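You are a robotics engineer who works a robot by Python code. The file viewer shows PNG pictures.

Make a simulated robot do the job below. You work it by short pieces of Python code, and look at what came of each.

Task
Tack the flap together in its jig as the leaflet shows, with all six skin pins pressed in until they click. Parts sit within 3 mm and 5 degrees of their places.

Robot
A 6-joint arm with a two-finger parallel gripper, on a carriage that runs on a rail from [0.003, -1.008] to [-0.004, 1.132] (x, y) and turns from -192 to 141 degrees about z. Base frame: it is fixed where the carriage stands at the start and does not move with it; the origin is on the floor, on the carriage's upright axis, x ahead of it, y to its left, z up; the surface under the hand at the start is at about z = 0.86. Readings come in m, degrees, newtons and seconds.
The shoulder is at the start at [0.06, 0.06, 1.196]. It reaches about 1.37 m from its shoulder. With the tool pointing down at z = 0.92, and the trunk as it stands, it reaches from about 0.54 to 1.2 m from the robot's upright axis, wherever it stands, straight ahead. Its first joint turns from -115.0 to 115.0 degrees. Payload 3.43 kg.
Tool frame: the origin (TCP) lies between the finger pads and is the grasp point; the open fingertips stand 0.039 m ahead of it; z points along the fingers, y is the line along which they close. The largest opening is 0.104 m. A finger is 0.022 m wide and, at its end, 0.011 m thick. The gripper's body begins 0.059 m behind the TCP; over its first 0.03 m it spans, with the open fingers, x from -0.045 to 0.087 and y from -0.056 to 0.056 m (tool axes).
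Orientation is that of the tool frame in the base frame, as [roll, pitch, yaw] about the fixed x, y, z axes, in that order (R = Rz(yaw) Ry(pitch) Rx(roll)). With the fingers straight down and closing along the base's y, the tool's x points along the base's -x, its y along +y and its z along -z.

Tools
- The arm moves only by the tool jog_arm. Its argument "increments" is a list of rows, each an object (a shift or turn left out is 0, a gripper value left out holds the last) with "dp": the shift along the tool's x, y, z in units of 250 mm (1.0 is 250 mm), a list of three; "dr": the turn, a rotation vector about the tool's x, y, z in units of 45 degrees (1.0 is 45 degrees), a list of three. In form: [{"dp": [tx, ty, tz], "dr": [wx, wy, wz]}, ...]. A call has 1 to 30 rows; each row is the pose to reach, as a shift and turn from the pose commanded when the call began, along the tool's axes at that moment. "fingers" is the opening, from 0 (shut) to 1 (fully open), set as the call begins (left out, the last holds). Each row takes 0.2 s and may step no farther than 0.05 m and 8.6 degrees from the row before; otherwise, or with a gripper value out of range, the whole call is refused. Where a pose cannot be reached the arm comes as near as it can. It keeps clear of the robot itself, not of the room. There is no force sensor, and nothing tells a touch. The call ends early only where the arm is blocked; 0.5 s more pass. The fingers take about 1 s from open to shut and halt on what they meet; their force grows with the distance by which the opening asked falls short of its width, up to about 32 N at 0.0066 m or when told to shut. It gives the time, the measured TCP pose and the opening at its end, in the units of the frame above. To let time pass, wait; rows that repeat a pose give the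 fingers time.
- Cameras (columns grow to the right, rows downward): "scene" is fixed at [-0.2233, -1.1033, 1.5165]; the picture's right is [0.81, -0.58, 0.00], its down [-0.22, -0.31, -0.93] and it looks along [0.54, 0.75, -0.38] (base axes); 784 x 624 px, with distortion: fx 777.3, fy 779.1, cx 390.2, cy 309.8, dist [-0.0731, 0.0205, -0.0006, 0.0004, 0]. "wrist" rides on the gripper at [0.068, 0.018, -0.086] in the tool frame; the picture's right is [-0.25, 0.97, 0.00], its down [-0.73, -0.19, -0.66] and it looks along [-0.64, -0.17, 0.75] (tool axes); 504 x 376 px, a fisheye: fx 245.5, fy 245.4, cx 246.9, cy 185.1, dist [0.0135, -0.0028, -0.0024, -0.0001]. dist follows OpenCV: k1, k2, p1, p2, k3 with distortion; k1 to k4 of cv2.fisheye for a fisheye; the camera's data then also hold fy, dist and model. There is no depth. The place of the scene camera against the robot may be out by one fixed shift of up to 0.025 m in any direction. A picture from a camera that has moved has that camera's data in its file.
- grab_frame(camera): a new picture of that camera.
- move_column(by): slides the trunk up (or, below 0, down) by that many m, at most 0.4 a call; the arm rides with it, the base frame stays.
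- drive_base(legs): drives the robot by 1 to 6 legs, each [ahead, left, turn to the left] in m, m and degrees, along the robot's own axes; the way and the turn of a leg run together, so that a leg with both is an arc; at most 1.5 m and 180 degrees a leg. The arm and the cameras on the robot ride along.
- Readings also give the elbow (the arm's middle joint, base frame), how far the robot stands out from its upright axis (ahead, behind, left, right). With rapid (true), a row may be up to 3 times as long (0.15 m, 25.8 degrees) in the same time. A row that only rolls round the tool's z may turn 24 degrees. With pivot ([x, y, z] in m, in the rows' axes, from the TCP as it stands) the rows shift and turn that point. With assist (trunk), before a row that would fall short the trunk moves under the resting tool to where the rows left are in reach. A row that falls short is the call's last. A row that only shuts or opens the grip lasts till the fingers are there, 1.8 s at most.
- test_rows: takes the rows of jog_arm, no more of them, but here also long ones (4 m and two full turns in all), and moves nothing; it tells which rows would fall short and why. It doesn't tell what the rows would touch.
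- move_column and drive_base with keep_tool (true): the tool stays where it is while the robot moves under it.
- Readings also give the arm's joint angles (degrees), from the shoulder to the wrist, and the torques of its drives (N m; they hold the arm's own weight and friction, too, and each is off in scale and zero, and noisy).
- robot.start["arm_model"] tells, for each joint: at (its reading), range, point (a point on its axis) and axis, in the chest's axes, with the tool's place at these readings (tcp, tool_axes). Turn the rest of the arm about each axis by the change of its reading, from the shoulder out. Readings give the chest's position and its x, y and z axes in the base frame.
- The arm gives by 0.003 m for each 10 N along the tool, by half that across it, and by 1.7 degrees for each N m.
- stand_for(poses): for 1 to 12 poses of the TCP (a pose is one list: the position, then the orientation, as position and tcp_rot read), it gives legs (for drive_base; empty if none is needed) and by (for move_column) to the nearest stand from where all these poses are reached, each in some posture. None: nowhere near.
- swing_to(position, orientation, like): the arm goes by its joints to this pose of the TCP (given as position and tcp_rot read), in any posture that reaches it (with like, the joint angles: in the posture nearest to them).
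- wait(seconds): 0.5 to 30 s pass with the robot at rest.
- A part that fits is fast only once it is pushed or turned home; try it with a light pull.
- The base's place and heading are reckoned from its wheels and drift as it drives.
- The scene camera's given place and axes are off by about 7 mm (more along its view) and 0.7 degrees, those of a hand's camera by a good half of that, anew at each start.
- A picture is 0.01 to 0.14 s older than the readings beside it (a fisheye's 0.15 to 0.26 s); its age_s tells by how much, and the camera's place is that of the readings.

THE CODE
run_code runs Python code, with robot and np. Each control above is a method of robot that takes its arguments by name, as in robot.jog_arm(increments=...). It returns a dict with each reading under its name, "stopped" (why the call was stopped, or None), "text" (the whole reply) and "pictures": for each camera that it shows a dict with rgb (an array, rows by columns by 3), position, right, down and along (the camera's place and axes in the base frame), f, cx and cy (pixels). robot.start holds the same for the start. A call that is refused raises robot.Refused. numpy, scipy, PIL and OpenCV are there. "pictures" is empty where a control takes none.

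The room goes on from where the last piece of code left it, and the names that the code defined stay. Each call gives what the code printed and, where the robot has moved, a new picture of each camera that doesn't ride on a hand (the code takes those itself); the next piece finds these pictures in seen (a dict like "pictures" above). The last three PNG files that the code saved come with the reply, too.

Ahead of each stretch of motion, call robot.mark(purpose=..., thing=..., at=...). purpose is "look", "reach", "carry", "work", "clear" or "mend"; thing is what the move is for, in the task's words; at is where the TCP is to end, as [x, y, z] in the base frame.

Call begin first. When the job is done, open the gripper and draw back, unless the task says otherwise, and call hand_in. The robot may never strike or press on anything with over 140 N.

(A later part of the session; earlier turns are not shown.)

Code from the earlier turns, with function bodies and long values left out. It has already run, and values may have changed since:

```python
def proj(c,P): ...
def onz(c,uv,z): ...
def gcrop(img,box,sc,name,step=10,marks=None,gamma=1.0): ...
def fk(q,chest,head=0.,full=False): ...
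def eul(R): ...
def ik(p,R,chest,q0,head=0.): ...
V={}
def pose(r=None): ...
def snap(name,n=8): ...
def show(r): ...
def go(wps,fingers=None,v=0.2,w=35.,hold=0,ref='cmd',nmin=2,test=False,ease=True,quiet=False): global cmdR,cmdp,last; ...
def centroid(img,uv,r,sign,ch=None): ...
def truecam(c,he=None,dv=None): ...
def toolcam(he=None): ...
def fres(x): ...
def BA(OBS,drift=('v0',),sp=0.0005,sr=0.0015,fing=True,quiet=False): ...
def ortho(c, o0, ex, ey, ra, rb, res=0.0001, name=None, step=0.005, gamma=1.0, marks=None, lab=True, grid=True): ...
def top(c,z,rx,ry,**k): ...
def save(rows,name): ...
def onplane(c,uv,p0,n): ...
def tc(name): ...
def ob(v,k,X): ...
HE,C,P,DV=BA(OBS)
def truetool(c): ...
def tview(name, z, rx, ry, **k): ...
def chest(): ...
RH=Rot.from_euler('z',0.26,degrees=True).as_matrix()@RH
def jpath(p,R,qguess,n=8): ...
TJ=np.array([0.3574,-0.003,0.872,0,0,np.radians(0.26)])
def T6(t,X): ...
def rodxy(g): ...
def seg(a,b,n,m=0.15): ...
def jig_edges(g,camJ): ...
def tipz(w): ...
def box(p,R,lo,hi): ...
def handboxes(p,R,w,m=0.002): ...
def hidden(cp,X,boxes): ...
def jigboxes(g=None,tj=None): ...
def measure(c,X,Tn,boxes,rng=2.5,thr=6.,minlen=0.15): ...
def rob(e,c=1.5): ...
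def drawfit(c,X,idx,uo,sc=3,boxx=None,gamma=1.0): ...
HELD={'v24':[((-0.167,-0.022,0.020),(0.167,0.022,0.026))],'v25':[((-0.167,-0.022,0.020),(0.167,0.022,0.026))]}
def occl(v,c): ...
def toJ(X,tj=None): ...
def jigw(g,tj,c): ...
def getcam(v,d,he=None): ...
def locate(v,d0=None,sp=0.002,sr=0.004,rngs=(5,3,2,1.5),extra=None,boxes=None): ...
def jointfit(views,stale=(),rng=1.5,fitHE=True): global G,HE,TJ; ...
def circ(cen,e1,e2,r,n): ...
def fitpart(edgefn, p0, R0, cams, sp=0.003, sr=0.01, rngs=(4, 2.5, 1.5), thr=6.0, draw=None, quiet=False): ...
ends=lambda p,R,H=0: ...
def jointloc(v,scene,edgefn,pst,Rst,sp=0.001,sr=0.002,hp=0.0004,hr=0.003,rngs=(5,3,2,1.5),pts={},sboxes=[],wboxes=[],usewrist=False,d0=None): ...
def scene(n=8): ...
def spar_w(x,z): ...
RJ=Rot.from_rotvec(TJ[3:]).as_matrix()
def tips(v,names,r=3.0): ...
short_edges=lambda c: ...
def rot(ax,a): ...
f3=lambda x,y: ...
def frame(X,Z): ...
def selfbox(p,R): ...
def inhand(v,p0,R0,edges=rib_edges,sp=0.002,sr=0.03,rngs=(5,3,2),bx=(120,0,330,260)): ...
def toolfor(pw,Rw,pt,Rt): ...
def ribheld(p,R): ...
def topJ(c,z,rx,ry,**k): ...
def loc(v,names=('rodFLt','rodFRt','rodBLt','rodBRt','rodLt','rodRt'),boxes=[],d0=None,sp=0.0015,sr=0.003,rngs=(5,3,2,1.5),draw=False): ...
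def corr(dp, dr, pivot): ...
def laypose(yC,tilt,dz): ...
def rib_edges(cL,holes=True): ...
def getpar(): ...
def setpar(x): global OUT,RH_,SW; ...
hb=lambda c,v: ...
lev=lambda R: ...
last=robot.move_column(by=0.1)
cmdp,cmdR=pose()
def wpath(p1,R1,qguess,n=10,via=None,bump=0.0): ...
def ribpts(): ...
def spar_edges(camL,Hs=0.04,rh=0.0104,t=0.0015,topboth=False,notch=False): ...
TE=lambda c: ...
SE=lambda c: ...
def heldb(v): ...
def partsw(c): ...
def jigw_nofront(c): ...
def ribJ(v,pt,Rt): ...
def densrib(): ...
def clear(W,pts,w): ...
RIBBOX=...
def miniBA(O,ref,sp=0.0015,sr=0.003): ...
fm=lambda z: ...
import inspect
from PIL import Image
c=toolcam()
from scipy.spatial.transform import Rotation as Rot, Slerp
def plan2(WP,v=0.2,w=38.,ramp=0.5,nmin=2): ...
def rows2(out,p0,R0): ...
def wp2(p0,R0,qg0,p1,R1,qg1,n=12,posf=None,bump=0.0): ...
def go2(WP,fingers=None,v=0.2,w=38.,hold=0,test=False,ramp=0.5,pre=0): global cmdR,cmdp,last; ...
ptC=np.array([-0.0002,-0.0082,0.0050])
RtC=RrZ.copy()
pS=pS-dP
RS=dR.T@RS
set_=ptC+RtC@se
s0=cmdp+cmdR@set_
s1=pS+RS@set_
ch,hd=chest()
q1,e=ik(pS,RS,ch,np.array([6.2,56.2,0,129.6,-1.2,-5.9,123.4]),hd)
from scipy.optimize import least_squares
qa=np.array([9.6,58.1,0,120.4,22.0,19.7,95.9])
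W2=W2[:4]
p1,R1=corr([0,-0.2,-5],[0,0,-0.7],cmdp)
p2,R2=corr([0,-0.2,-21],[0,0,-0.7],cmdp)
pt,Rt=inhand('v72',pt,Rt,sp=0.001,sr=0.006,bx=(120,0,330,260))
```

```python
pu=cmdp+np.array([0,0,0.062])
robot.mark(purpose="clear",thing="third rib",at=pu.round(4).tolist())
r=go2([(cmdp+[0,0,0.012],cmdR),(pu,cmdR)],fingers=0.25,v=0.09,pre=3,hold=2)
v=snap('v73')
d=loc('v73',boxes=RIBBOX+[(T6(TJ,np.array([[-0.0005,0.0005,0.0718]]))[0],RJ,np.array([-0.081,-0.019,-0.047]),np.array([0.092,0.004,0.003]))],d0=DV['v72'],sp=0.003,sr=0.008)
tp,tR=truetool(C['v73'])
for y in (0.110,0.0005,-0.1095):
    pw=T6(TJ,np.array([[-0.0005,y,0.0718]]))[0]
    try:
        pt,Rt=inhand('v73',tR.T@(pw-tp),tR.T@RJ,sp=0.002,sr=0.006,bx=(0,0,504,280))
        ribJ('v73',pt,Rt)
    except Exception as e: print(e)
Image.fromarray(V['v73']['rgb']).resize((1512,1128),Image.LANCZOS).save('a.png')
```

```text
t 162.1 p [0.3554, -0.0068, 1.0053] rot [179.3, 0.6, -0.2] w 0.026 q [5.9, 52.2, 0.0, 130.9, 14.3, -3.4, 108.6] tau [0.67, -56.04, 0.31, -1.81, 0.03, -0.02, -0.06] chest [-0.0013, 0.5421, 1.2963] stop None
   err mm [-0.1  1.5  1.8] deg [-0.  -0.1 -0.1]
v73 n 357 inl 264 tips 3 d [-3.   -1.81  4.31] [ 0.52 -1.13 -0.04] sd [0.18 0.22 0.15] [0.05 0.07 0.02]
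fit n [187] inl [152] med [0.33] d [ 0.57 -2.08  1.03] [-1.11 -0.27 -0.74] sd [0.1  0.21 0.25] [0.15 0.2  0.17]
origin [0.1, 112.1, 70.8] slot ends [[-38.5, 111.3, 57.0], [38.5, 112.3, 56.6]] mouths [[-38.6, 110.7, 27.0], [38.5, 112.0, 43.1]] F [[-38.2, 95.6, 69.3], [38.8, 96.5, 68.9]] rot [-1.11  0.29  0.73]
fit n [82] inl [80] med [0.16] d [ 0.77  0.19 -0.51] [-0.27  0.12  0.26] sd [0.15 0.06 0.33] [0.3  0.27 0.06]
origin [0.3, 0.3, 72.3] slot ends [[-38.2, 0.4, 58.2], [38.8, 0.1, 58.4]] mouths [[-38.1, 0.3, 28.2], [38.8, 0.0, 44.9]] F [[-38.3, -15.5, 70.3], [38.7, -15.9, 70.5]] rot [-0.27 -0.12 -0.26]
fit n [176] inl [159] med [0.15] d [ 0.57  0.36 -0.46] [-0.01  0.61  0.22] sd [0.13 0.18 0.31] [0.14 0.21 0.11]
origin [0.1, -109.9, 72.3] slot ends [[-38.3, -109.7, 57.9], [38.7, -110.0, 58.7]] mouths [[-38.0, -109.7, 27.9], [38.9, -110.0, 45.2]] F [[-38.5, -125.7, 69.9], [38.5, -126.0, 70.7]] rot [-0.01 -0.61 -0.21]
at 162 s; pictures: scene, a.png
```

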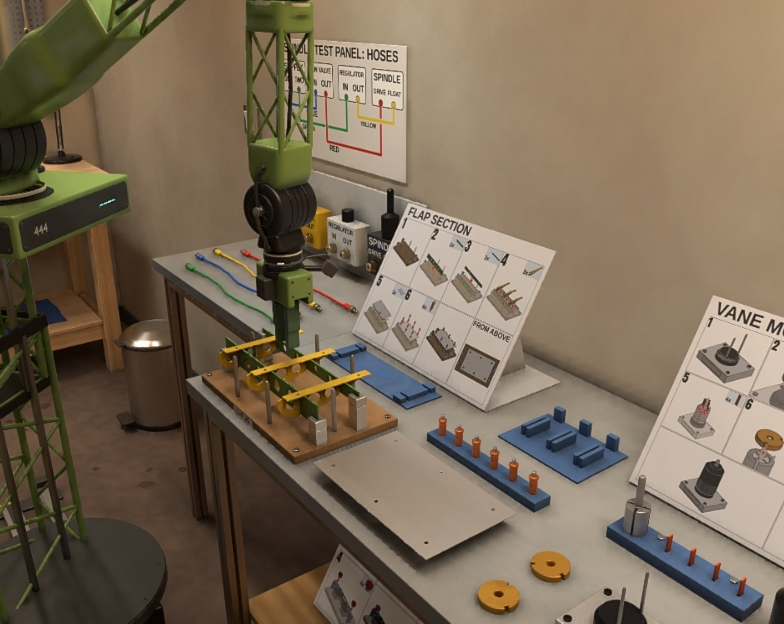

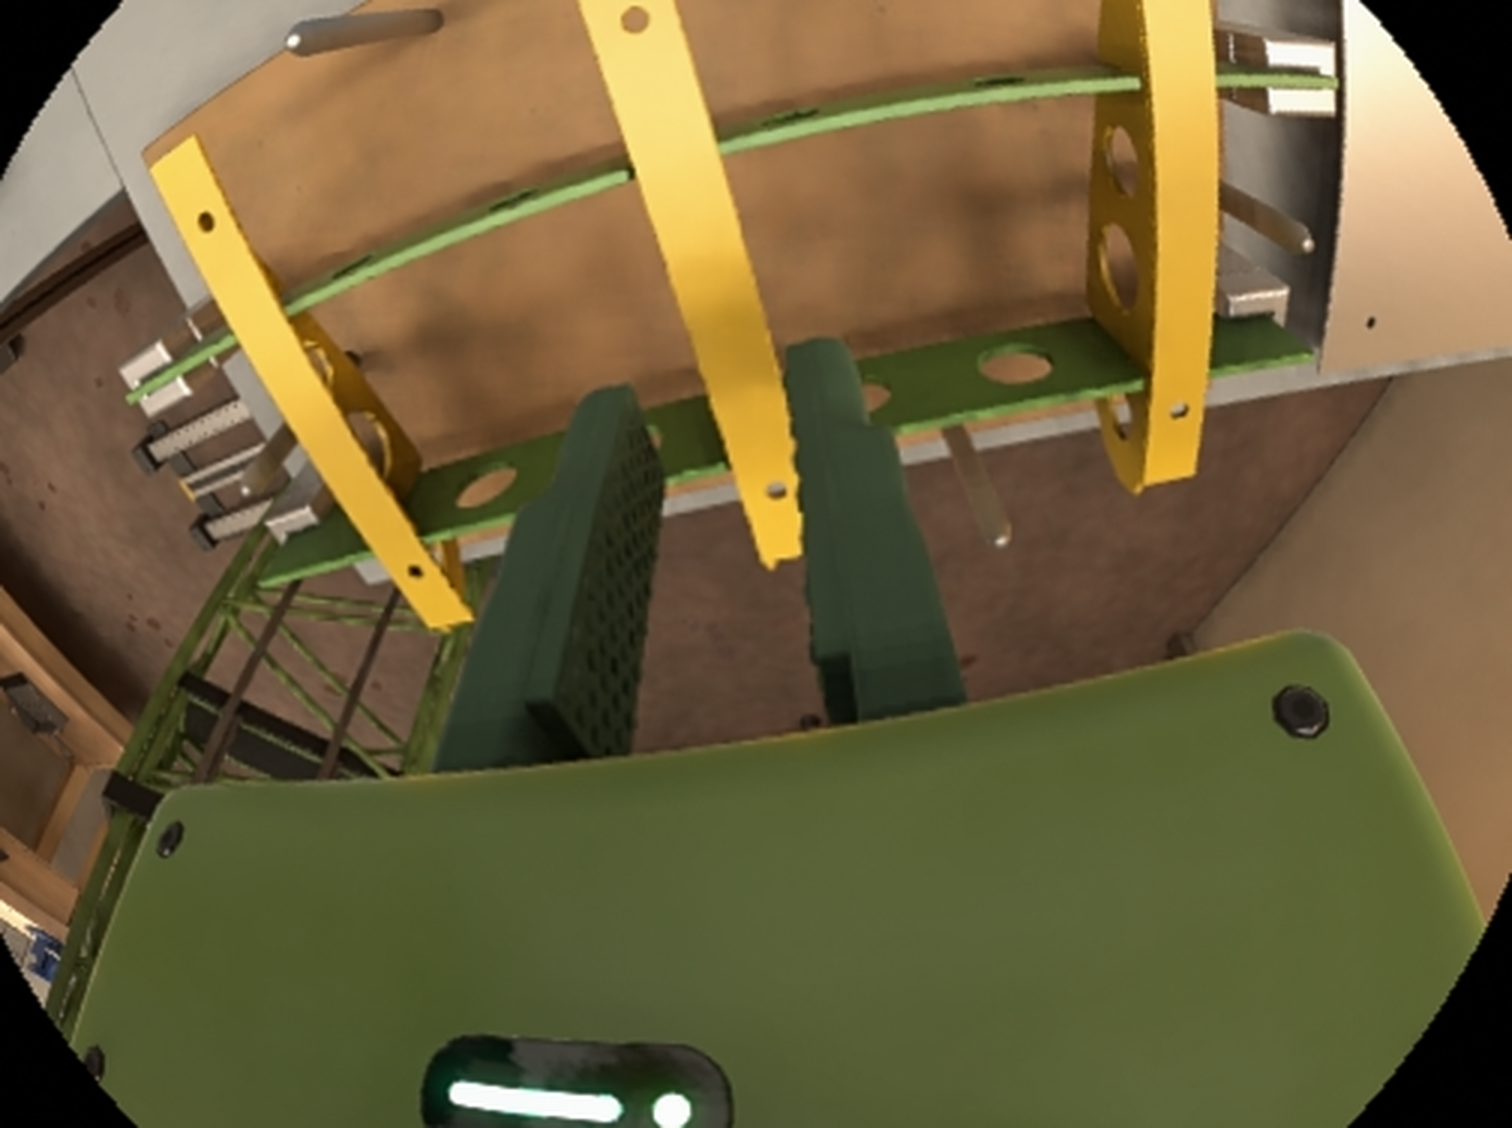

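```python
print(last['stands out'],last['robot x, y, heading'],last['trunk travel left (down, up)'])
ch,hd=chest()
print(RH)
PS=[(0.225,-0.389,0.945),(0.240,-0.389,0.882),(0.278,-0.389,0.882),(0.278,-0.389,0.975),(0.292,-0.037,0.975),(0.292,-0.037,0.945),(0.245,-0.037,0.945)]
for h in (-79,):
    for p in PS:
        print(h,p,ik(np.array(p),RH,ch,np.array([10,70,0,120,97,93,62.]),h))
print(robot.stand_for(poses=[list(p)+list(eul(RH)) for p in PS])['text'])
```

```text
[1.478, 0.727, 0.615, 1.211] [-0.0027, 0.5442, -51.3] [-0.911, 0.079]
[[ 0.0045  0.      1.    ]
 [-1.      0.      0.0045]
 [ 0.     -1.      0.    ]]
-79 (0.225, -0.389, 0.945) (array([ 11. ,  80.2,   0. ,  82. ,  89.8,  90.1, 107.9]), 0.0)
-79 (0.24, -0.389, 0.882) (array([ 10. ,  85.3,   0. ,  77.3,  90.7,  89.8, 107.4]), 0.0)
-79 (0.278, -0.389, 0.882) (array([  7.5,  85.3,   0. ,  77.1,  93.1,  89. , 107.6]), 0.0)
-79 (0.278, -0.389, 0.975) (array([  7.5,  77.8,   0. ,  83.6,  93.1,  89. , 108.6]), 0.0)
-79 (0.292, -0.037, 0.975) (array([  3.6,  76.7,   0. , 128.9,  96.4,  93.1,  64.6]), 0.0)
-79 (0.292, -0.037, 0.945) (array([  3.6,  79.3,   0. , 126.8,  96.4,  93.1,  64. ]), 0.0)
-79 (0.245, -0.037, 0.945) (array([  8.8,  79.5,   0. , 127.2,  91.8,  90.9,  63.3]), 0.0)
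legs: [[0.041, -0.0327, 0.0], [0.0, 0.0, -30.0]]
by: 0.0
at 162 s; pictures: scene
```

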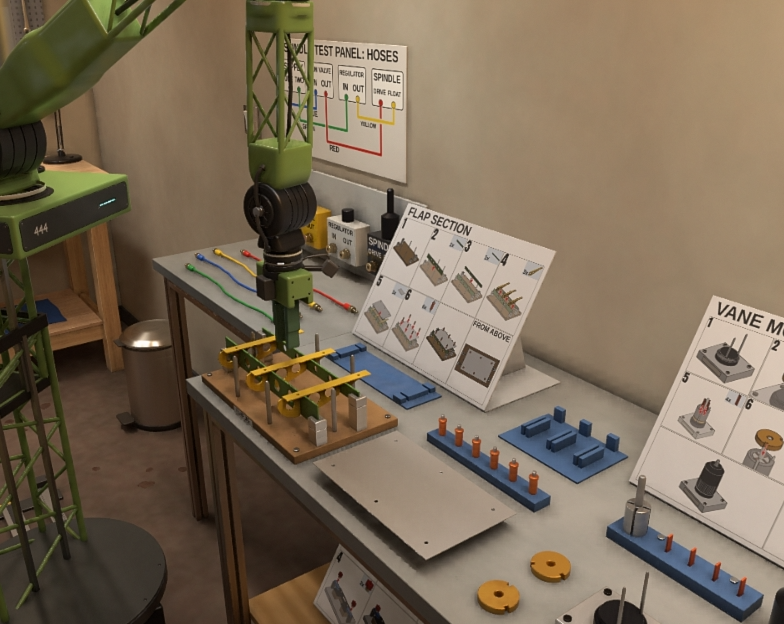

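```python
robot.mark(purpose="reach",thing="skin's front edge",at=[0.278,-0.389,0.882])
last=robot.drive_base(legs=[[0,0,-26.0]])
print(last['text'][:400]); show(last)
cmdp,cmdR=pose()
print(chest())
```

```text
clock: 163.9
position: [0.0789, -0.1076, 1.0055]
tcp_rot: [179.4, 0.6, -25.9]
gripper_width: 0.026
joint angles: [5.9, 52.2, 0.0, 130.9, 14.1, -3.4, 108.8]
joint torques: [0.73, -55.8, 0.53, -1.44, -0.16, -0.16, 0.01]
elbow: [0.0844, -0.0846, 1.6838]
trunk travel left (down, up): [-0.91, 0.08]
robot x, y, heading: [0.0022, 0.5399, -77.4]
stands out: [1.766, 0.83, 0.385, 0.518]
chest position: [-0.
t 163.9 p [0.0789, -0.1076, 1.0055] rot [179.4, 0.6, -25.9] w 0.026 q [5.9, 52.2, 0.0, 130.9, 14.1, -3.4, 108.8] tau [0.73, -55.8, 0.53, -1.44, -0.16, -0.16, 0.01] chest [-0.0013, 0.5421, 1.2963] stop None
(array([-0.0013,  0.5421,  1.2963]), np.float64(-77.2853795418942))
at 164 s; pictures: scene
```

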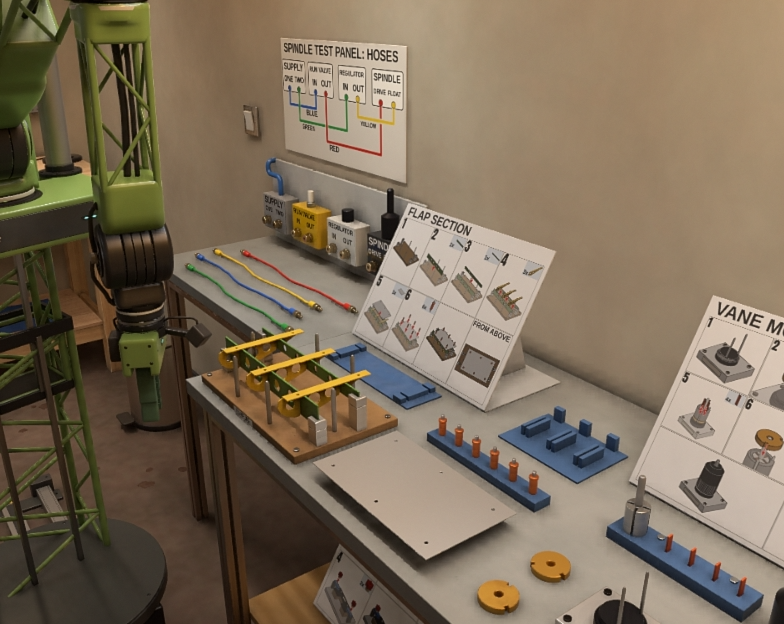

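```python
pA=np.array([0.228,-0.389,0.940])
W3=wp2(cmdp,cmdR,last['joint angles'],pA,RH,[12,80,0,82,90,90,108],n=16,bump=0.01)
for p,R in W3[::2]+[W3[-1]]:
    print(p,'z',R[:,2].round(2),'cam',(p+R@np.array([0.1,0.02,-0.09])).round(3))
o=go2(W3,v=0.2,w=41,test=True)
```

```text
[ 0.0882 -0.1252  1.0034] z [ 0.01  0.04 -1.  ] cam [ 0.164 -0.197  1.091]
[ 0.1069 -0.1604  0.9988] z [ 0.1   0.13 -0.99] cam [ 0.162 -0.252  1.083]
[ 0.1255 -0.1955  0.9933] z [ 0.25  0.2  -0.95] cam [ 0.153 -0.303  1.073]
[ 0.1441 -0.2307  0.9867] z [ 0.43  0.24 -0.87] cam [ 0.141 -0.348  1.056]
[ 0.1628 -0.2659  0.9785] z [ 0.63  0.24 -0.74] cam [ 0.13  -0.386  1.033]
[ 0.1814 -0.3011  0.9688] z [ 0.8   0.2  -0.57] cam [ 0.123 -0.419  1.003]
[ 0.2    -0.3362  0.9578] z [ 0.92  0.13 -0.36] cam [ 0.123 -0.448  0.97 ]
[ 0.2187 -0.3714  0.946 ] z [ 0.99  0.05 -0.12] cam [ 0.131 -0.475  0.936]
[ 0.228 -0.389  0.94 ] z [1. 0. 0.] cam [ 0.138 -0.489  0.92 ]
rows 17
every row is in reach
at 164 s; pictures: scene
```

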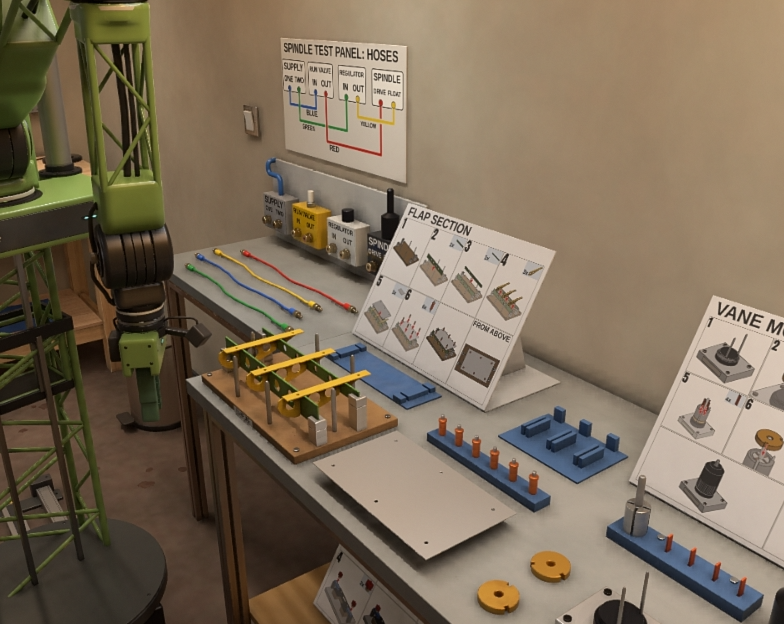

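```python
pA=np.array([0.235,-0.389,0.958])
W3=wp2(cmdp,cmdR,last['joint angles'],pA,RH,[12,80,0,82,90,90,108],n=16,bump=0.008)
r=go2(W3,fingers=0.105,v=0.2,w=41,hold=3)
v=snap('v74')
Image.fromarray(V['v74']['rgb']).resize((1512,1128),Image.LANCZOS).save('a.png')
```

```text
t 168.0 p [0.2332, -0.3907, 0.9585] rot [-90.0, 0.1, -89.6] w 0.0112 q [12.2, 79.1, 0.0, 82.6, 90.2, 89.9, 108.4] tau [0.26, -73.44, 0.76, -6.74, 0.49, 1.29, -0.1] chest [-0.0013, 0.542, 1.2963] stop None
   err mm [-1.8 -1.7  0.5] deg [0.1 0.  0.1]
at 168 s; pictures: scene, a.png
```

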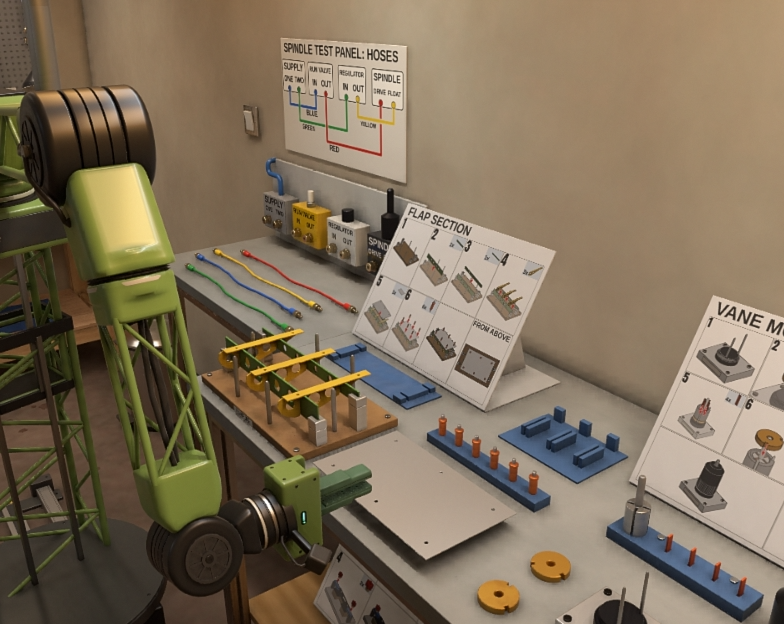

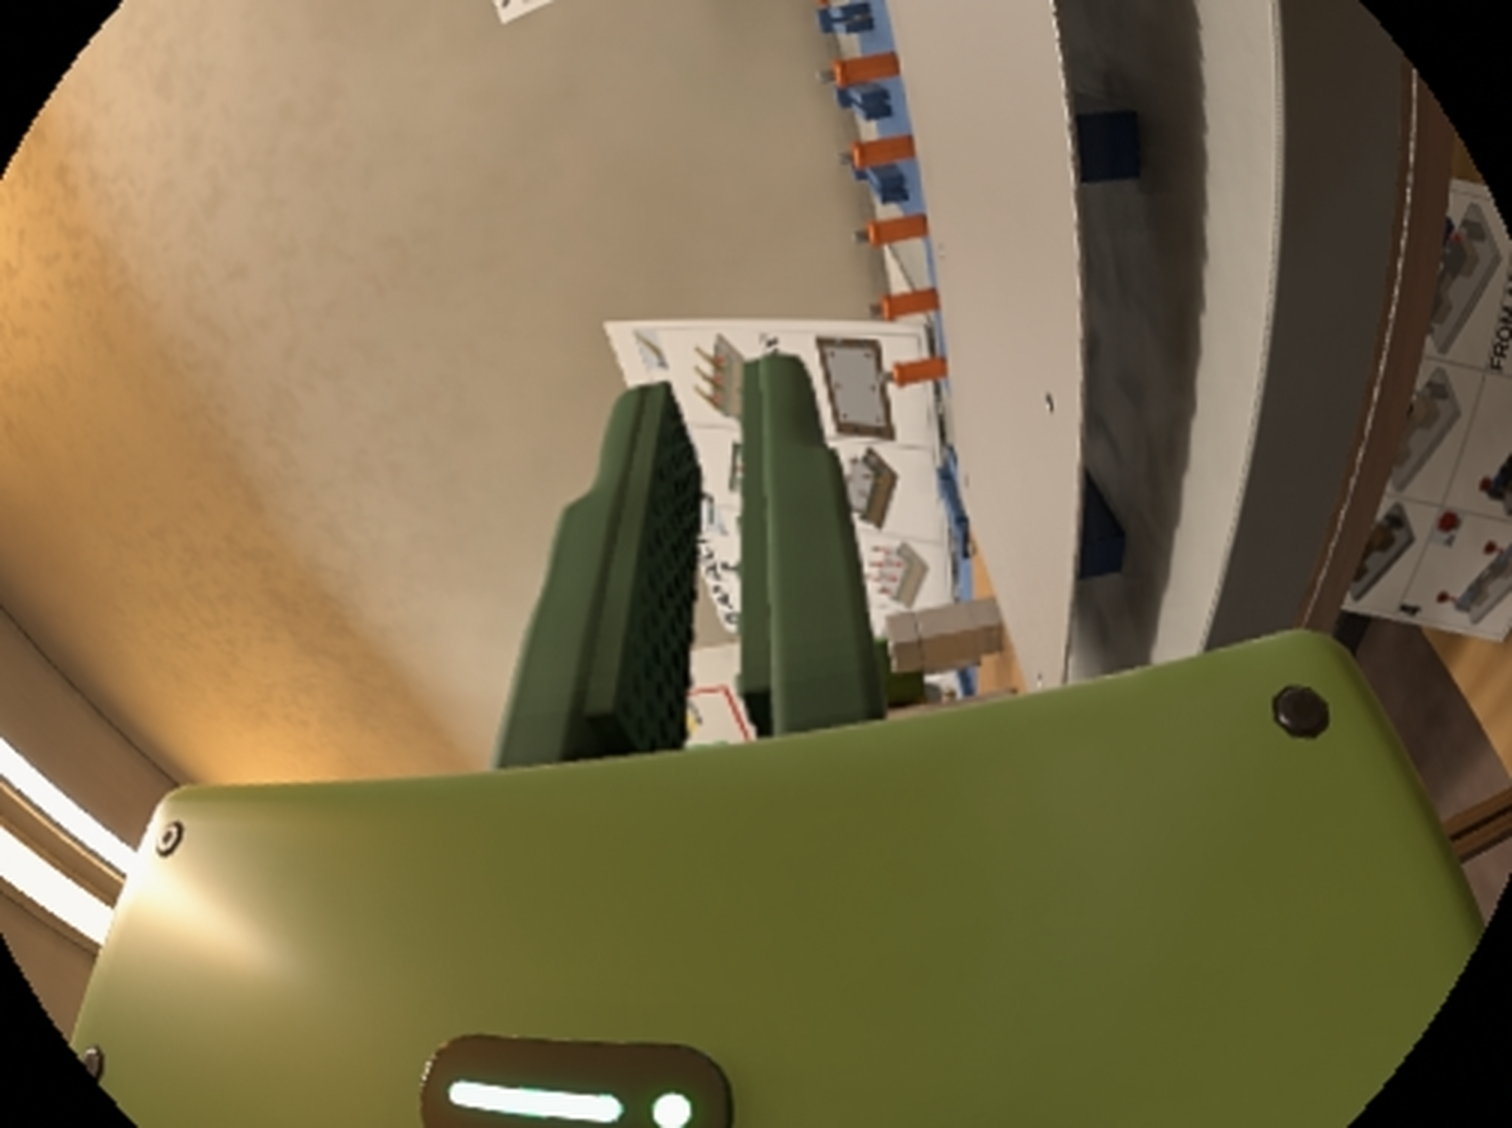

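```python
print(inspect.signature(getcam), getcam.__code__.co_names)
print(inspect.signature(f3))
c=C['v74'] if 'v74' in C else getcam('v74')
print(c['position'])
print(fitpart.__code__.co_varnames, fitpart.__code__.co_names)
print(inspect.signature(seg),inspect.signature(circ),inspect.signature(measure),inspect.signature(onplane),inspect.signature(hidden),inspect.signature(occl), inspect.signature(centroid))
gcrop(V['v74']['rgb'],(290,0,440,240),6,'a.png',step=10,gamma=0.7)
```

```text
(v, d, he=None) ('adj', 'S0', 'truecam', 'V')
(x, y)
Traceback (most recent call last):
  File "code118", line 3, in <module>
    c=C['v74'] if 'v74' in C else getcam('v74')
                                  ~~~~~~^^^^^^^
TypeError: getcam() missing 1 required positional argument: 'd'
at 168 s; pictures: none, as the robot has not moved
```

```python
c=getcam('v74',np.zeros(6)); C['v74']=c; DV['v74']=np.zeros(6)
print(c['position'])
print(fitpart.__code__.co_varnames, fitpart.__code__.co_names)
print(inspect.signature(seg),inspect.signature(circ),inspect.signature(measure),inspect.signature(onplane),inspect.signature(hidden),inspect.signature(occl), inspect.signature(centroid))
gcrop(V['v74']['rgb'],(290,0,440,240),6,'a.png',step=10,gamma=0.7)
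```

```text
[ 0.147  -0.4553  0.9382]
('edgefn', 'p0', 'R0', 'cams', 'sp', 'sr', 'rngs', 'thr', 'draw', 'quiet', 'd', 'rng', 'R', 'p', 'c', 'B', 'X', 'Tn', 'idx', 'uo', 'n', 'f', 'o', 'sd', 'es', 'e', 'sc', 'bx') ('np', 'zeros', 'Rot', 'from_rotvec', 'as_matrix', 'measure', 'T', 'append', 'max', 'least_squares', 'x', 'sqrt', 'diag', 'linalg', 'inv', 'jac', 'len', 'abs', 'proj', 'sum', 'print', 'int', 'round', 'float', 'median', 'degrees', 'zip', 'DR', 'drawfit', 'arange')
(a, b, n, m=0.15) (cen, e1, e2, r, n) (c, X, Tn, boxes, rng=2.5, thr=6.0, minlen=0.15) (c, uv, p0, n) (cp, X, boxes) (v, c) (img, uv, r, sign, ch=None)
at 168 s; pictures: a.png
```

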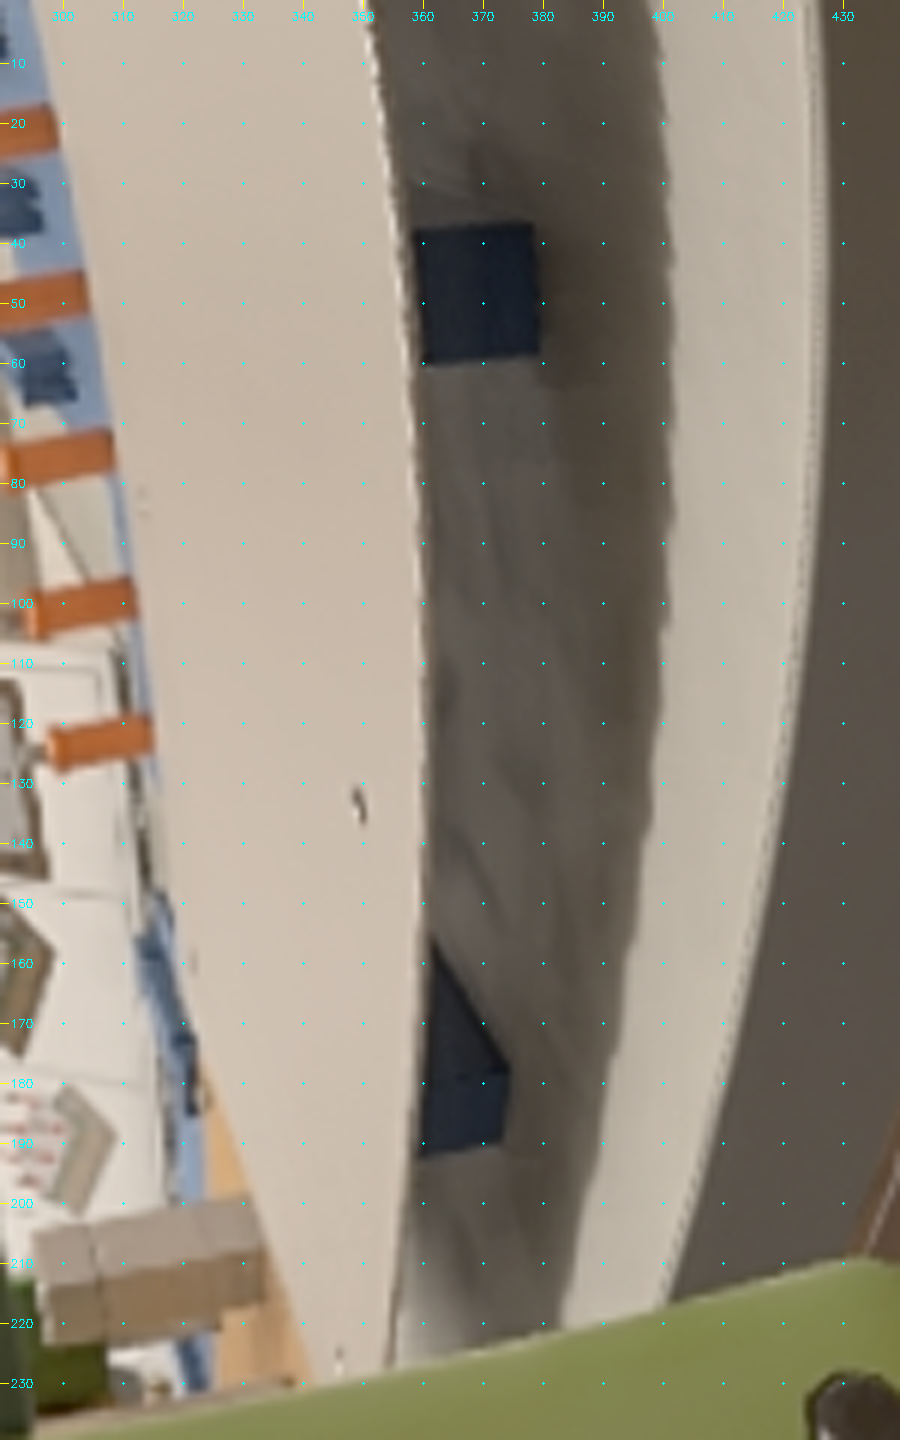

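```python
print('bar1',onz(c,[(378,36.5),(379.5,58.5)],0.86).round(4).tolist())
print('bar2',onz(c,[(374.3,177.5),(373,189.5),(361,156)],0.86).round(4).tolist())
print('bench edge',onz(c,[(426,40),(423,110),(403,210)],0.86).round(4).tolist())
for z in (0.880,0.882):
    print(z,'holes',onz(c,[(349.3,133.7),(346,226.5),(313.5,83.5),(321.5,159.5)],z).round(4).tolist())
    print(z,'front',onz(c,[(353,20),(359,100),(359,150),(355,220)],z).round(4).tolist())
    print(z,'far',onz(c,[(299,20),(312,100),(319,150),(323.5,178)],z).round(4).tolist(),'side',onz(c,[(325,183),(331,200),(340,226)],z).round(4).tolist())
print(fitpart.__doc__, type(seg(np.zeros(3),np.ones(3),3)), [np.shape(x) for x in seg(np.zeros(3),np.ones(3),3)])
print([(k,V[k]['tp'].round(3).tolist(),eul(V[k]['tR']).round(0).tolist()) for k in V if 'tp' in V[k] and V[k]['tp'][1]<-0.1])
```

```text
bar1 [[0.2982, -0.4251, 0.86], [0.2977, -0.4101, 0.86]]
bar2 [[0.2977, -0.3061, 0.86], [0.2972, -0.2918, 0.86], [0.3317, -0.3052, 0.86]]
bench edge [[0.2474, -0.433, 0.86], [0.2462, -0.3967, 0.86], [0.245, -0.3212, 0.86]]
0.88 holes [[0.3107, -0.3472, 0.88], [0.3105, -0.2257, 0.88], [0.4339, -0.3481, 0.88], [0.4345, -0.2294, 0.88]]
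0.88 front [[0.2893, -0.438, 0.88], [0.2892, -0.386, 0.88], [0.2888, -0.3459, 0.88], [0.286, -0.2673, 0.88]]
0.88 far [[0.457, -0.4256, 0.88], [0.4593, -0.315, 0.88], [0.4479, -0.2376, 0.88], [0.4287, -0.1976, 0.88]] side [[0.4194, -0.1953, 0.88], [0.3829, -0.195, 0.88], [0.334, -0.1966, 0.88]]
0.882 holes [[0.305, -0.3509, 0.882], [0.3049, -0.2336, 0.882], [0.4241, -0.3518, 0.882], [0.4247, -0.2372, 0.882]]
0.882 front [[0.2844, -0.4386, 0.882], [0.2843, -0.3883, 0.882], [0.284, -0.3497, 0.882], [0.2813, -0.2738, 0.882]]
0.882 far [[0.4464, -0.4266, 0.882], [0.4485, -0.3199, 0.882], [0.4375, -0.2451, 0.882], [0.419, -0.2064, 0.882]] side [[0.41, -0.2043, 0.882], [0.3748, -0.204, 0.882], [0.3276, -0.2055, 0.882]]
None <class 'tuple'> [(3, 3), (3, 3)]
[('v8', [0.364, -0.122, 1.019], [180.0, -0.0, 125.0]), ('v28', [0.3, -0.151, 1.041], [180.0, -0.0, 69.0]), ('v37', [0.585, -0.275, 1.01], [180.0, -0.0, 160.0]), ('v38', [0.611, -0.384, 0.984], [180.0, 0.0, 175.0]), ('v39', [0.635, -0.454, 0.943], [180.0, 0.0, -179.0]), ('v40', [0.635, -0.45, 0.912], [180.0, 0.0, -179.0]), ('v41', [0.635, -0.452, 0.947], [180.0, 0.0, -179.0]), ('v45', [0.453, -0.213, 0.944], [180.0, 0.0, -92.0]), ('v46', [0.449, -0.204, 0.916], [180.0, -0.0, -93.0]), ('v47', [0.45, -0.204, 0.896], [180.0, -1.0, -93.0]), ('v48', [0.455, -0.2, 0.898], [180.0, -1.0, -93.0]), ('v49', [0.458, -0.198, 1.032], [180.0, -1.0, -93.0]), ('v56', [0.358, -0.12, 1.002], [180.0, -0.0, -180.0]), ('v57', [0.357, -0.118, 0.962], [179.0, 0.0, -180.0]), ('v58', [0.357, -0.117, 0.948], [179.0, 0.0, -180.0]), ('v59', [0.671, -0.299, 0.938], [180.0, 0.0, 180.0]), ('v60', [0.676, -0.293, 0.915], [-180.0, -0.0, 180.0]), ('v61', [0.676, -0.293, 0.915], [-180.0, -0.0, 180.0]), ('v62', [0.673, -0.295, 0.894], [-180.0, -0.0, 180.0]), ('v63',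 [0.674, -0.294, 0.892], [-180.0, 0.0, 180.0]), ('v64', [0.673, -0.296, 0.908], [-180.0, 0.0, 180.0]), ('v74', [0.233, -0.391, 0.958], [-90.0, 0.0, -90.0])]
at 168 s; pictures: none, as the robot has not moved
```

```python
ims=[V[k]['rgb'] for k in ('v8','v28','v49','v56','v37','v45')]
Image.fromarray(np.vstack([np.hstack(ims[:3]),np.hstack(ims[3:])])).save('a.png')
s=scene()
print(type(s), s.keys() if isinstance(s,dict) else '')
gcrop(s['rgb'],(300,420,530,570),6,'b.png',step=10)
```

```text
<class 'dict'> dict_keys(['position', 'right', 'down', 'along', 'f', 'cx', 'cy', 'fy', 'dist', 'model', 'age_s', 'rgb'])
at 168 s; pictures: a.png, b.png
```

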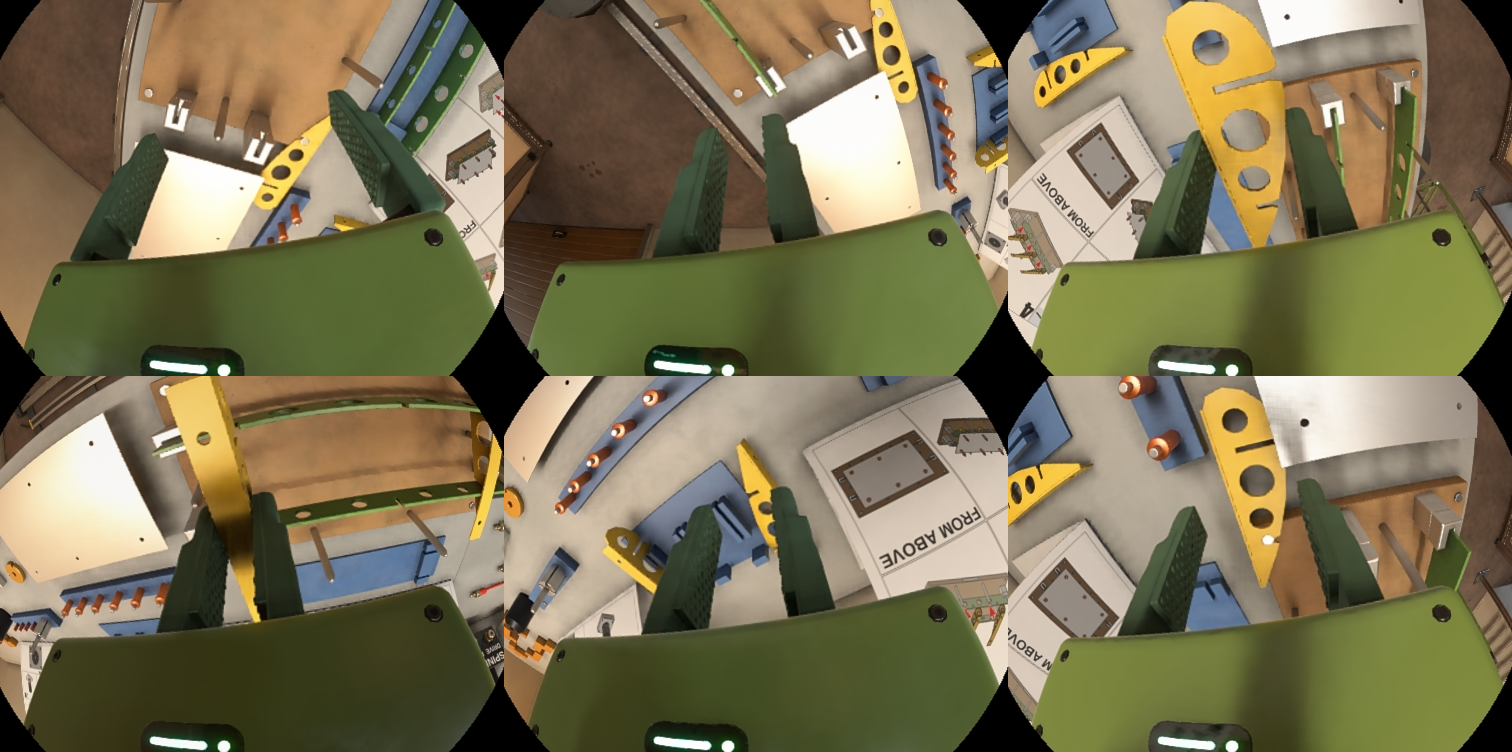

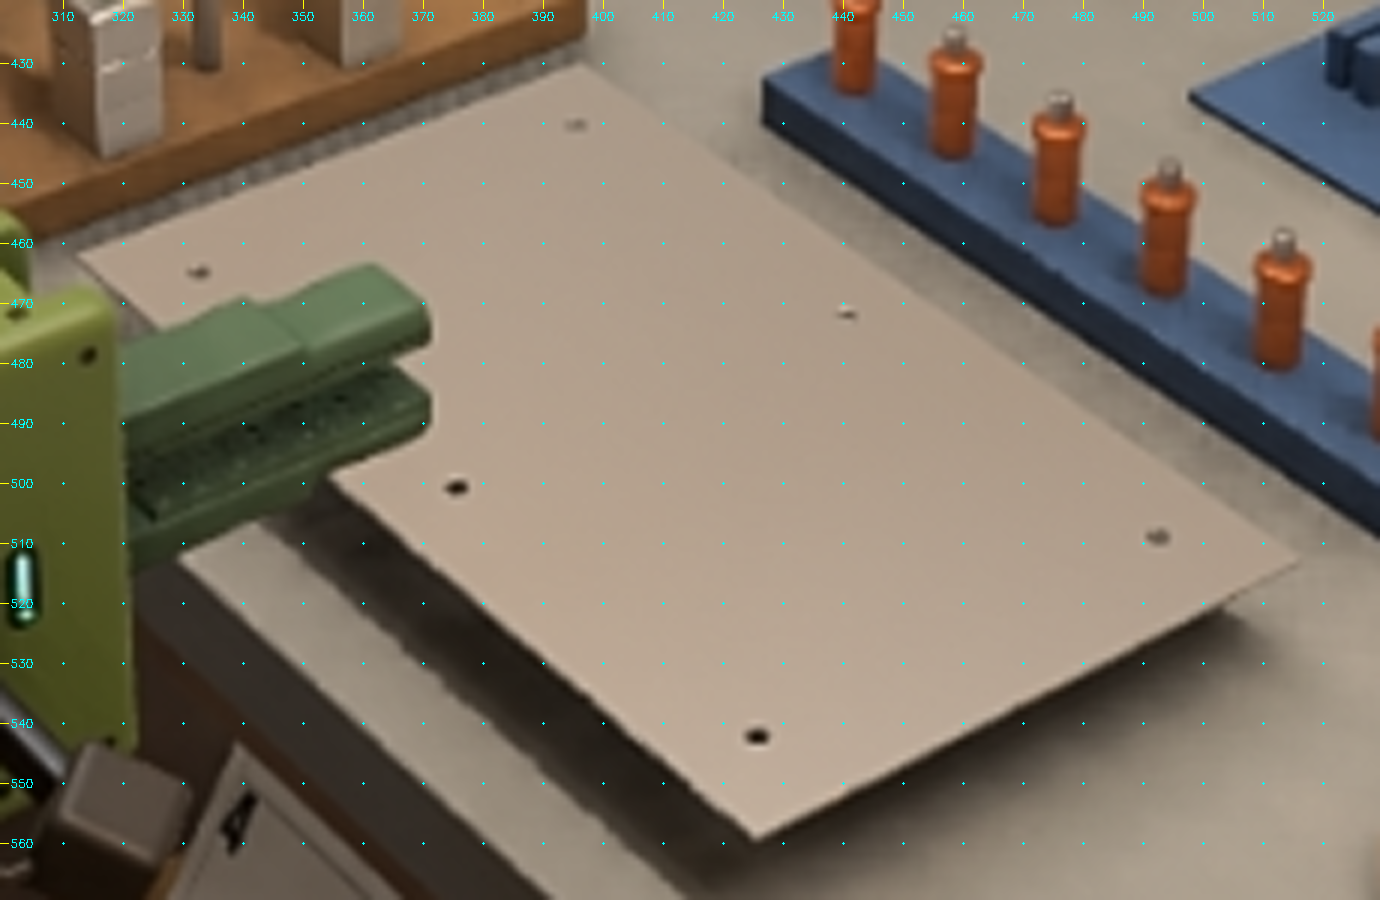

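```python
HX=0.058;HY=0.110
HOLES=np.array([[sx*HX,y,0] for sx in(-1,1) for y in (HY,0,-HY)])
def skin_model(dm,nl=30,holes=True):
    x0,x1,y0,y1=dm
    S=[seg(np.array([x0,y0,0]),np.array([x0,y1,0]),nl,0.03),seg(np.array([x1,y0,0]),np.array([x1,y1,0]),nl,0.03),
       seg(np.array([x0,y0,0]),np.array([x1,y0,0]),nl*2//3,0.04),seg(np.array([x0,y1,0]),np.array([x1,y1,0]),nl*2//3,0.04)]
    return np.vstack([s[0] for s in S]),np.vstack([s[1] for s in S])
DM=np.array([-0.078,0.078,-0.136,0.136])
pK=np.array([0.353,-0.3595,0.882]);RK=rot('z',0.1)
r_=measure(C['v56'],skin_model(DM)[0]@RK.T+pK,skin_model(DM)[1]@RK.T,[],rng=4)
print([np.shape(x) for x in r_])
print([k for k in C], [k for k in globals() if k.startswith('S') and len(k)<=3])
for k in ('v45','v56','v28','v49'):
    cc=C.get(k) or getcam(k,np.zeros(6))
    print(k,proj(cc,HOLES@RK.T+pK).round(0).tolist())
print(proj(C['S'] if 'S' in C else s,HOLES@RK.T+pK).round(1).tolist())
```

```text
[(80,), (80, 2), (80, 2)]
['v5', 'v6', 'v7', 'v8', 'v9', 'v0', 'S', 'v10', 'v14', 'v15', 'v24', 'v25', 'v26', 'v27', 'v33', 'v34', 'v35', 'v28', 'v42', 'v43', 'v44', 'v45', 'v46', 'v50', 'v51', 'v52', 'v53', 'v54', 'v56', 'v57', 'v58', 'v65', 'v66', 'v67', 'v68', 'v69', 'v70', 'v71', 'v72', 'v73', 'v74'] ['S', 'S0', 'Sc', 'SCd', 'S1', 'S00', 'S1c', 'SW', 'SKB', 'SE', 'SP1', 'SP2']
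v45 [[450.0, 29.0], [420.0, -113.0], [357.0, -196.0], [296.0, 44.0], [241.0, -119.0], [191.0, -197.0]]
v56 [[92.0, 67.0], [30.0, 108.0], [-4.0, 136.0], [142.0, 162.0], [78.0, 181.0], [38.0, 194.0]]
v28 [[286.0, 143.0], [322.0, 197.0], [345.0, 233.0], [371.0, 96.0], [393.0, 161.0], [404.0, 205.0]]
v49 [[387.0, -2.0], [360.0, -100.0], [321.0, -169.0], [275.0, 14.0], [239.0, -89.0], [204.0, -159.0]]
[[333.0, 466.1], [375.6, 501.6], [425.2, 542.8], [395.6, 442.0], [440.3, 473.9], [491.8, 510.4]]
at 168 s; pictures: none, as the robot has not moved
```

```python
def holec(img,uv,r=3.5):
    g=img.astype(float).mean(2); u,v=uv
    for it in range(3):
        y,x=np.mgrid[int(round(v))-int(r)-2:int(round(v))+int(r)+3,int(round(u))-int(r)-2:int(round(u))+int(r)+3]
        d=np.hypot(x-u,y-v); G_=g[y,x]; bg=np.median(G_[(d>r)&(d<r+2)])
        w=np.clip(bg-G_-4,0,None)*(d<=r)
        u,v=(w*x).sum()/w.sum(),(w*y).sum()/w.sum()
    return np.array([u,v])
sc_=dict(C['S']); sc_['rgb']=s['rgb']
obs={'S':(sc_,{0:(332.5,465),1:(375.7,500.8),2:(425.5,542.3),3:(395.5,440.3),4:(440.5,472),5:(492.3,509)},3.0),
     'v56':(C['v56'],{0:(91.5,67),1:(30,108),3:(142,162),4:(78,182),5:(37,194)},3.0),
     'v45':(C['v45'],{0:(451,30),3:(296.5,46.5)},6.5)}
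for k,(cc,hs,r) in obs.items():
    hu={i:holec(cc['rgb'],uv,r) for i,uv in hs.items()}
    x=np.r_[np.zeros(6),DM]
    B=[] if k=='S' else heldb(k)
    for rng in (4,2.5,1.5):
        def PR(x): return pK+x[:3],Rot.from_rotvec(x[3:6]).as_matrix()@RK
        p,R=PR(x); X,T=skin_model(x[6:])
        idx,uo,n=measure(cc,X@R.T+p,T@R.T,B,rng=rng,thr=5)
        def f(x):
            p,R=PR(x); X,_=skin_model(x[6:])
            e=((proj(cc,X[idx]@R.T+p)-uo)*n).sum(1)/0.3
            eh=np.concatenate([(proj(cc,HOLES[[i]]@R.T+p)[0]-uv)/0.15 for i,uv in hu.items()])
            return np.r_[e,eh,x[:3]/0.01,x[3:6]/0.02,(x[6:]-DM)/0.004]
        o=least_squares(f,x,loss='soft_l1',x_scale=1e-3); x=o.x
    sd=np.sqrt(np.diag(np.linalg.inv(o.jac.T@o.jac)))
    print(k,len(idx),'p',PR(x)[0],'rot',np.degrees(x[3:6]).round(2),'dims',(x[6:]*1000).round(2),'sd',(sd[6:]*1000).round(2),'res',np.median(np.abs(o.fun)).round(2))
```

```text
S 92 p [ 0.3502 -0.3638  0.8875] rot [ 0.04 -0.43  0.06] dims [ -79.07   78.02 -135.84  135.09] sd [0.23 0.28 0.24 0.33] res 0.36
v56 83 p [ 0.3523 -0.3585  0.8855] rot [-0.09 -0.52  0.11] dims [ -78.36   78.38 -135.19  135.33] sd [0.16 0.2  0.62 0.16] res 0.05
v45 29 p [ 0.3537 -0.3588  0.8847] rot [-0.33 -0.81  0.02] dims [ -79.28   77.87 -136.    134.76] sd [0.38 0.2  4.   0.25] res 0.29
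at 168 s; pictures: none, as the robot has not moved
```

```python
DM=np.array([-0.0781,0.0781,-0.1351,0.1351])
def fitskin(cc,p0,R0,hs,B,sp=0.01,sr=0.02,rngs=(5,3,2),thr=5,sel=None,zoff=0.0,r=3.0,draw=None):
    hu={i:(holec(cc['rgb'],uv,r) if r else np.array(uv)) for i,uv in hs.items()}
    x=np.zeros(6); X,T=skin_model(DM,60); X=X+[0,0,zoff]
    if sel is not None: m=sel(X); X=X[m];T=T[m]
    def PR(x): return p0+x[:3],Rot.from_rotvec(x[3:6]).as_matrix()@R0
    for rng in rngs:
        p,R=PR(x); idx,uo,n=measure(cc,X@R.T+p,T@R.T,B,rng=rng,thr=thr)
        def f(x):
            p,R=PR(x)
            e=((proj(cc,X[idx]@R.T+p)-uo)*n).sum(1)/0.4
            eh=[(proj(cc,HOLES[[i]]@R.T+p)[0]-uv)/0.3 for i,uv in hu.items()]
            return np.r_[e,np.concatenate(eh) if eh else [],x[:3]/sp,x[3:6]/sr]
        o=least_squares(f,x,loss='soft_l1',x_scale=1e-3); x=o.x
    sd=np.sqrt(np.diag(np.linalg.inv(o.jac.T@o.jac))); p,R=PR(x)
    print('n',len(idx),'p',p,'eul',eul(R).round(2),'sd',(sd[:3]*1000).round(2),np.degrees(sd[3:]).round(2),'res',np.median(np.abs(o.fun)).round(2),'holes',(o.fun[len(idx):-6]*0.3).round(1))
    if draw:
        from PIL import ImageDraw
        im=Image.fromarray(cc['rgb']).resize((cc['rgb'].shape[1]*3,cc['rgb'].shape[0]*3),Image.LANCZOS); D=ImageDraw.Draw(im)
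        for u in proj(cc,np.vstack([X,HOLES])@R.T+p): D.ellipse([u[0]*3,u[1]*3,u[0]*3+2,u[1]*3+2],fill=(255,0,0))
        for u in uo: D.ellipse([u[0]*3,u[1]*3,u[0]*3+2,u[1]*3+2],fill=(0,255,255))
        im.save(draw)
    return p,R
B74=handboxes(*truetool(c),V['v74']['gw'],0.002)
p74,R74=fitskin(c,np.array([0.3575,-0.3545,0.884]),np.eye(3),{1:(349.3,133.7),0:(346,226.5),4:(313.5,83.5),3:(321.5,159.5)},B74,r=0,draw='a.png')
```

```text
n 106 p [ 0.3536 -0.3568  0.8848] eul [0.01 0.18 0.24] sd [0.63 0.49 0.19] [0.05 0.06 0.14] res 0.4 holes [ 0.4  0.   0.4  0.  -0.1 -0.1  0.1  0.7]
at 168 s; pictures: a.png
```

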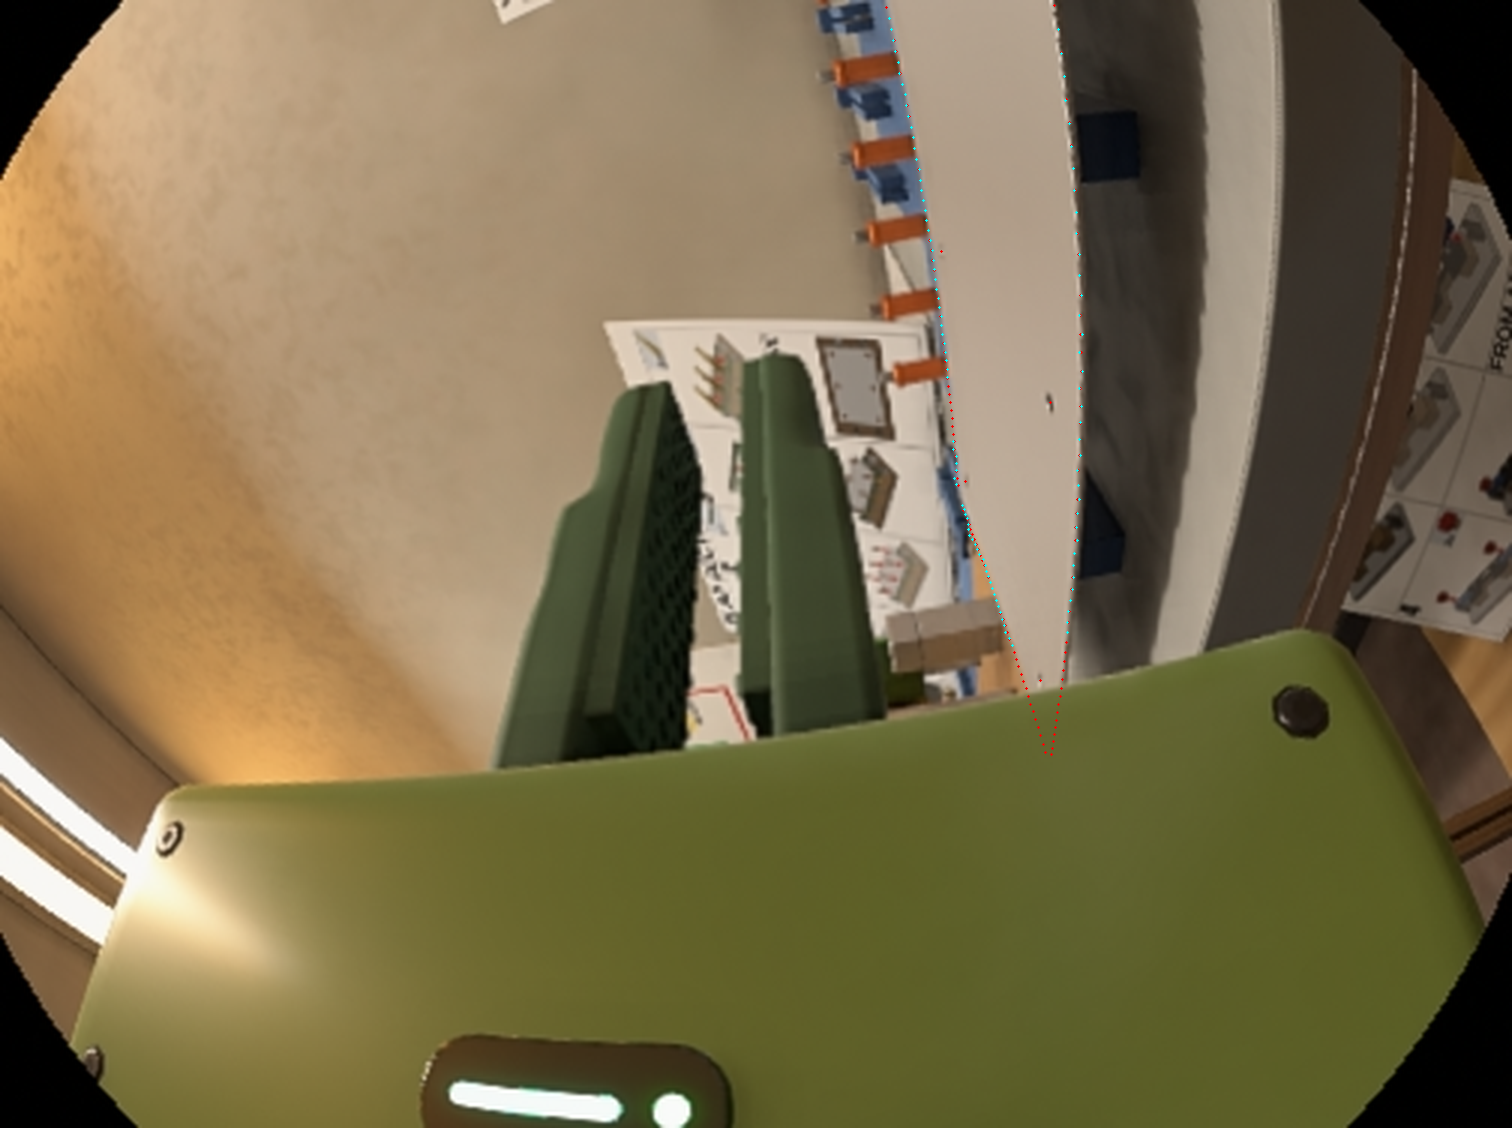

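```python
yG=p74[1]-0.027
r=go2([(np.array([0.238,yG+0.0005,0.900]),RH),(np.array([0.245,yG+0.0008,0.8828]),RH)],v=0.1,hold=3)
v=snap('v75')
c=getcam('v75',np.zeros(6)); C['v75']=c
tp,tR=truetool(c); print('tool',tp)
gcrop(V['v75']['rgb'],(170,0,330,260),5,'a.png',step=10,gamma=0.7,marks=proj(c,np.vstack([skin_model(DM,12)[0]@R74.T+p74])))
```

```text
t 170.2 p [0.244, -0.385, 0.8833] rot [-90.0, 0.1, -89.6] w 0.0112 q [11.5, 85.0, 0.0, 78.2, 90.9, 89.7, 106.9] tau [1.02, -73.91, 0.32, -7.0, 0.48, 1.39, -0.04] chest [-0.0013, 0.542, 1.2963] stop None
   err mm [-1.  -2.   0.5] deg [0.1 0.  0.1]
tool [ 0.2445 -0.3852  0.8827]
at 170 s; pictures: scene, a.png
```

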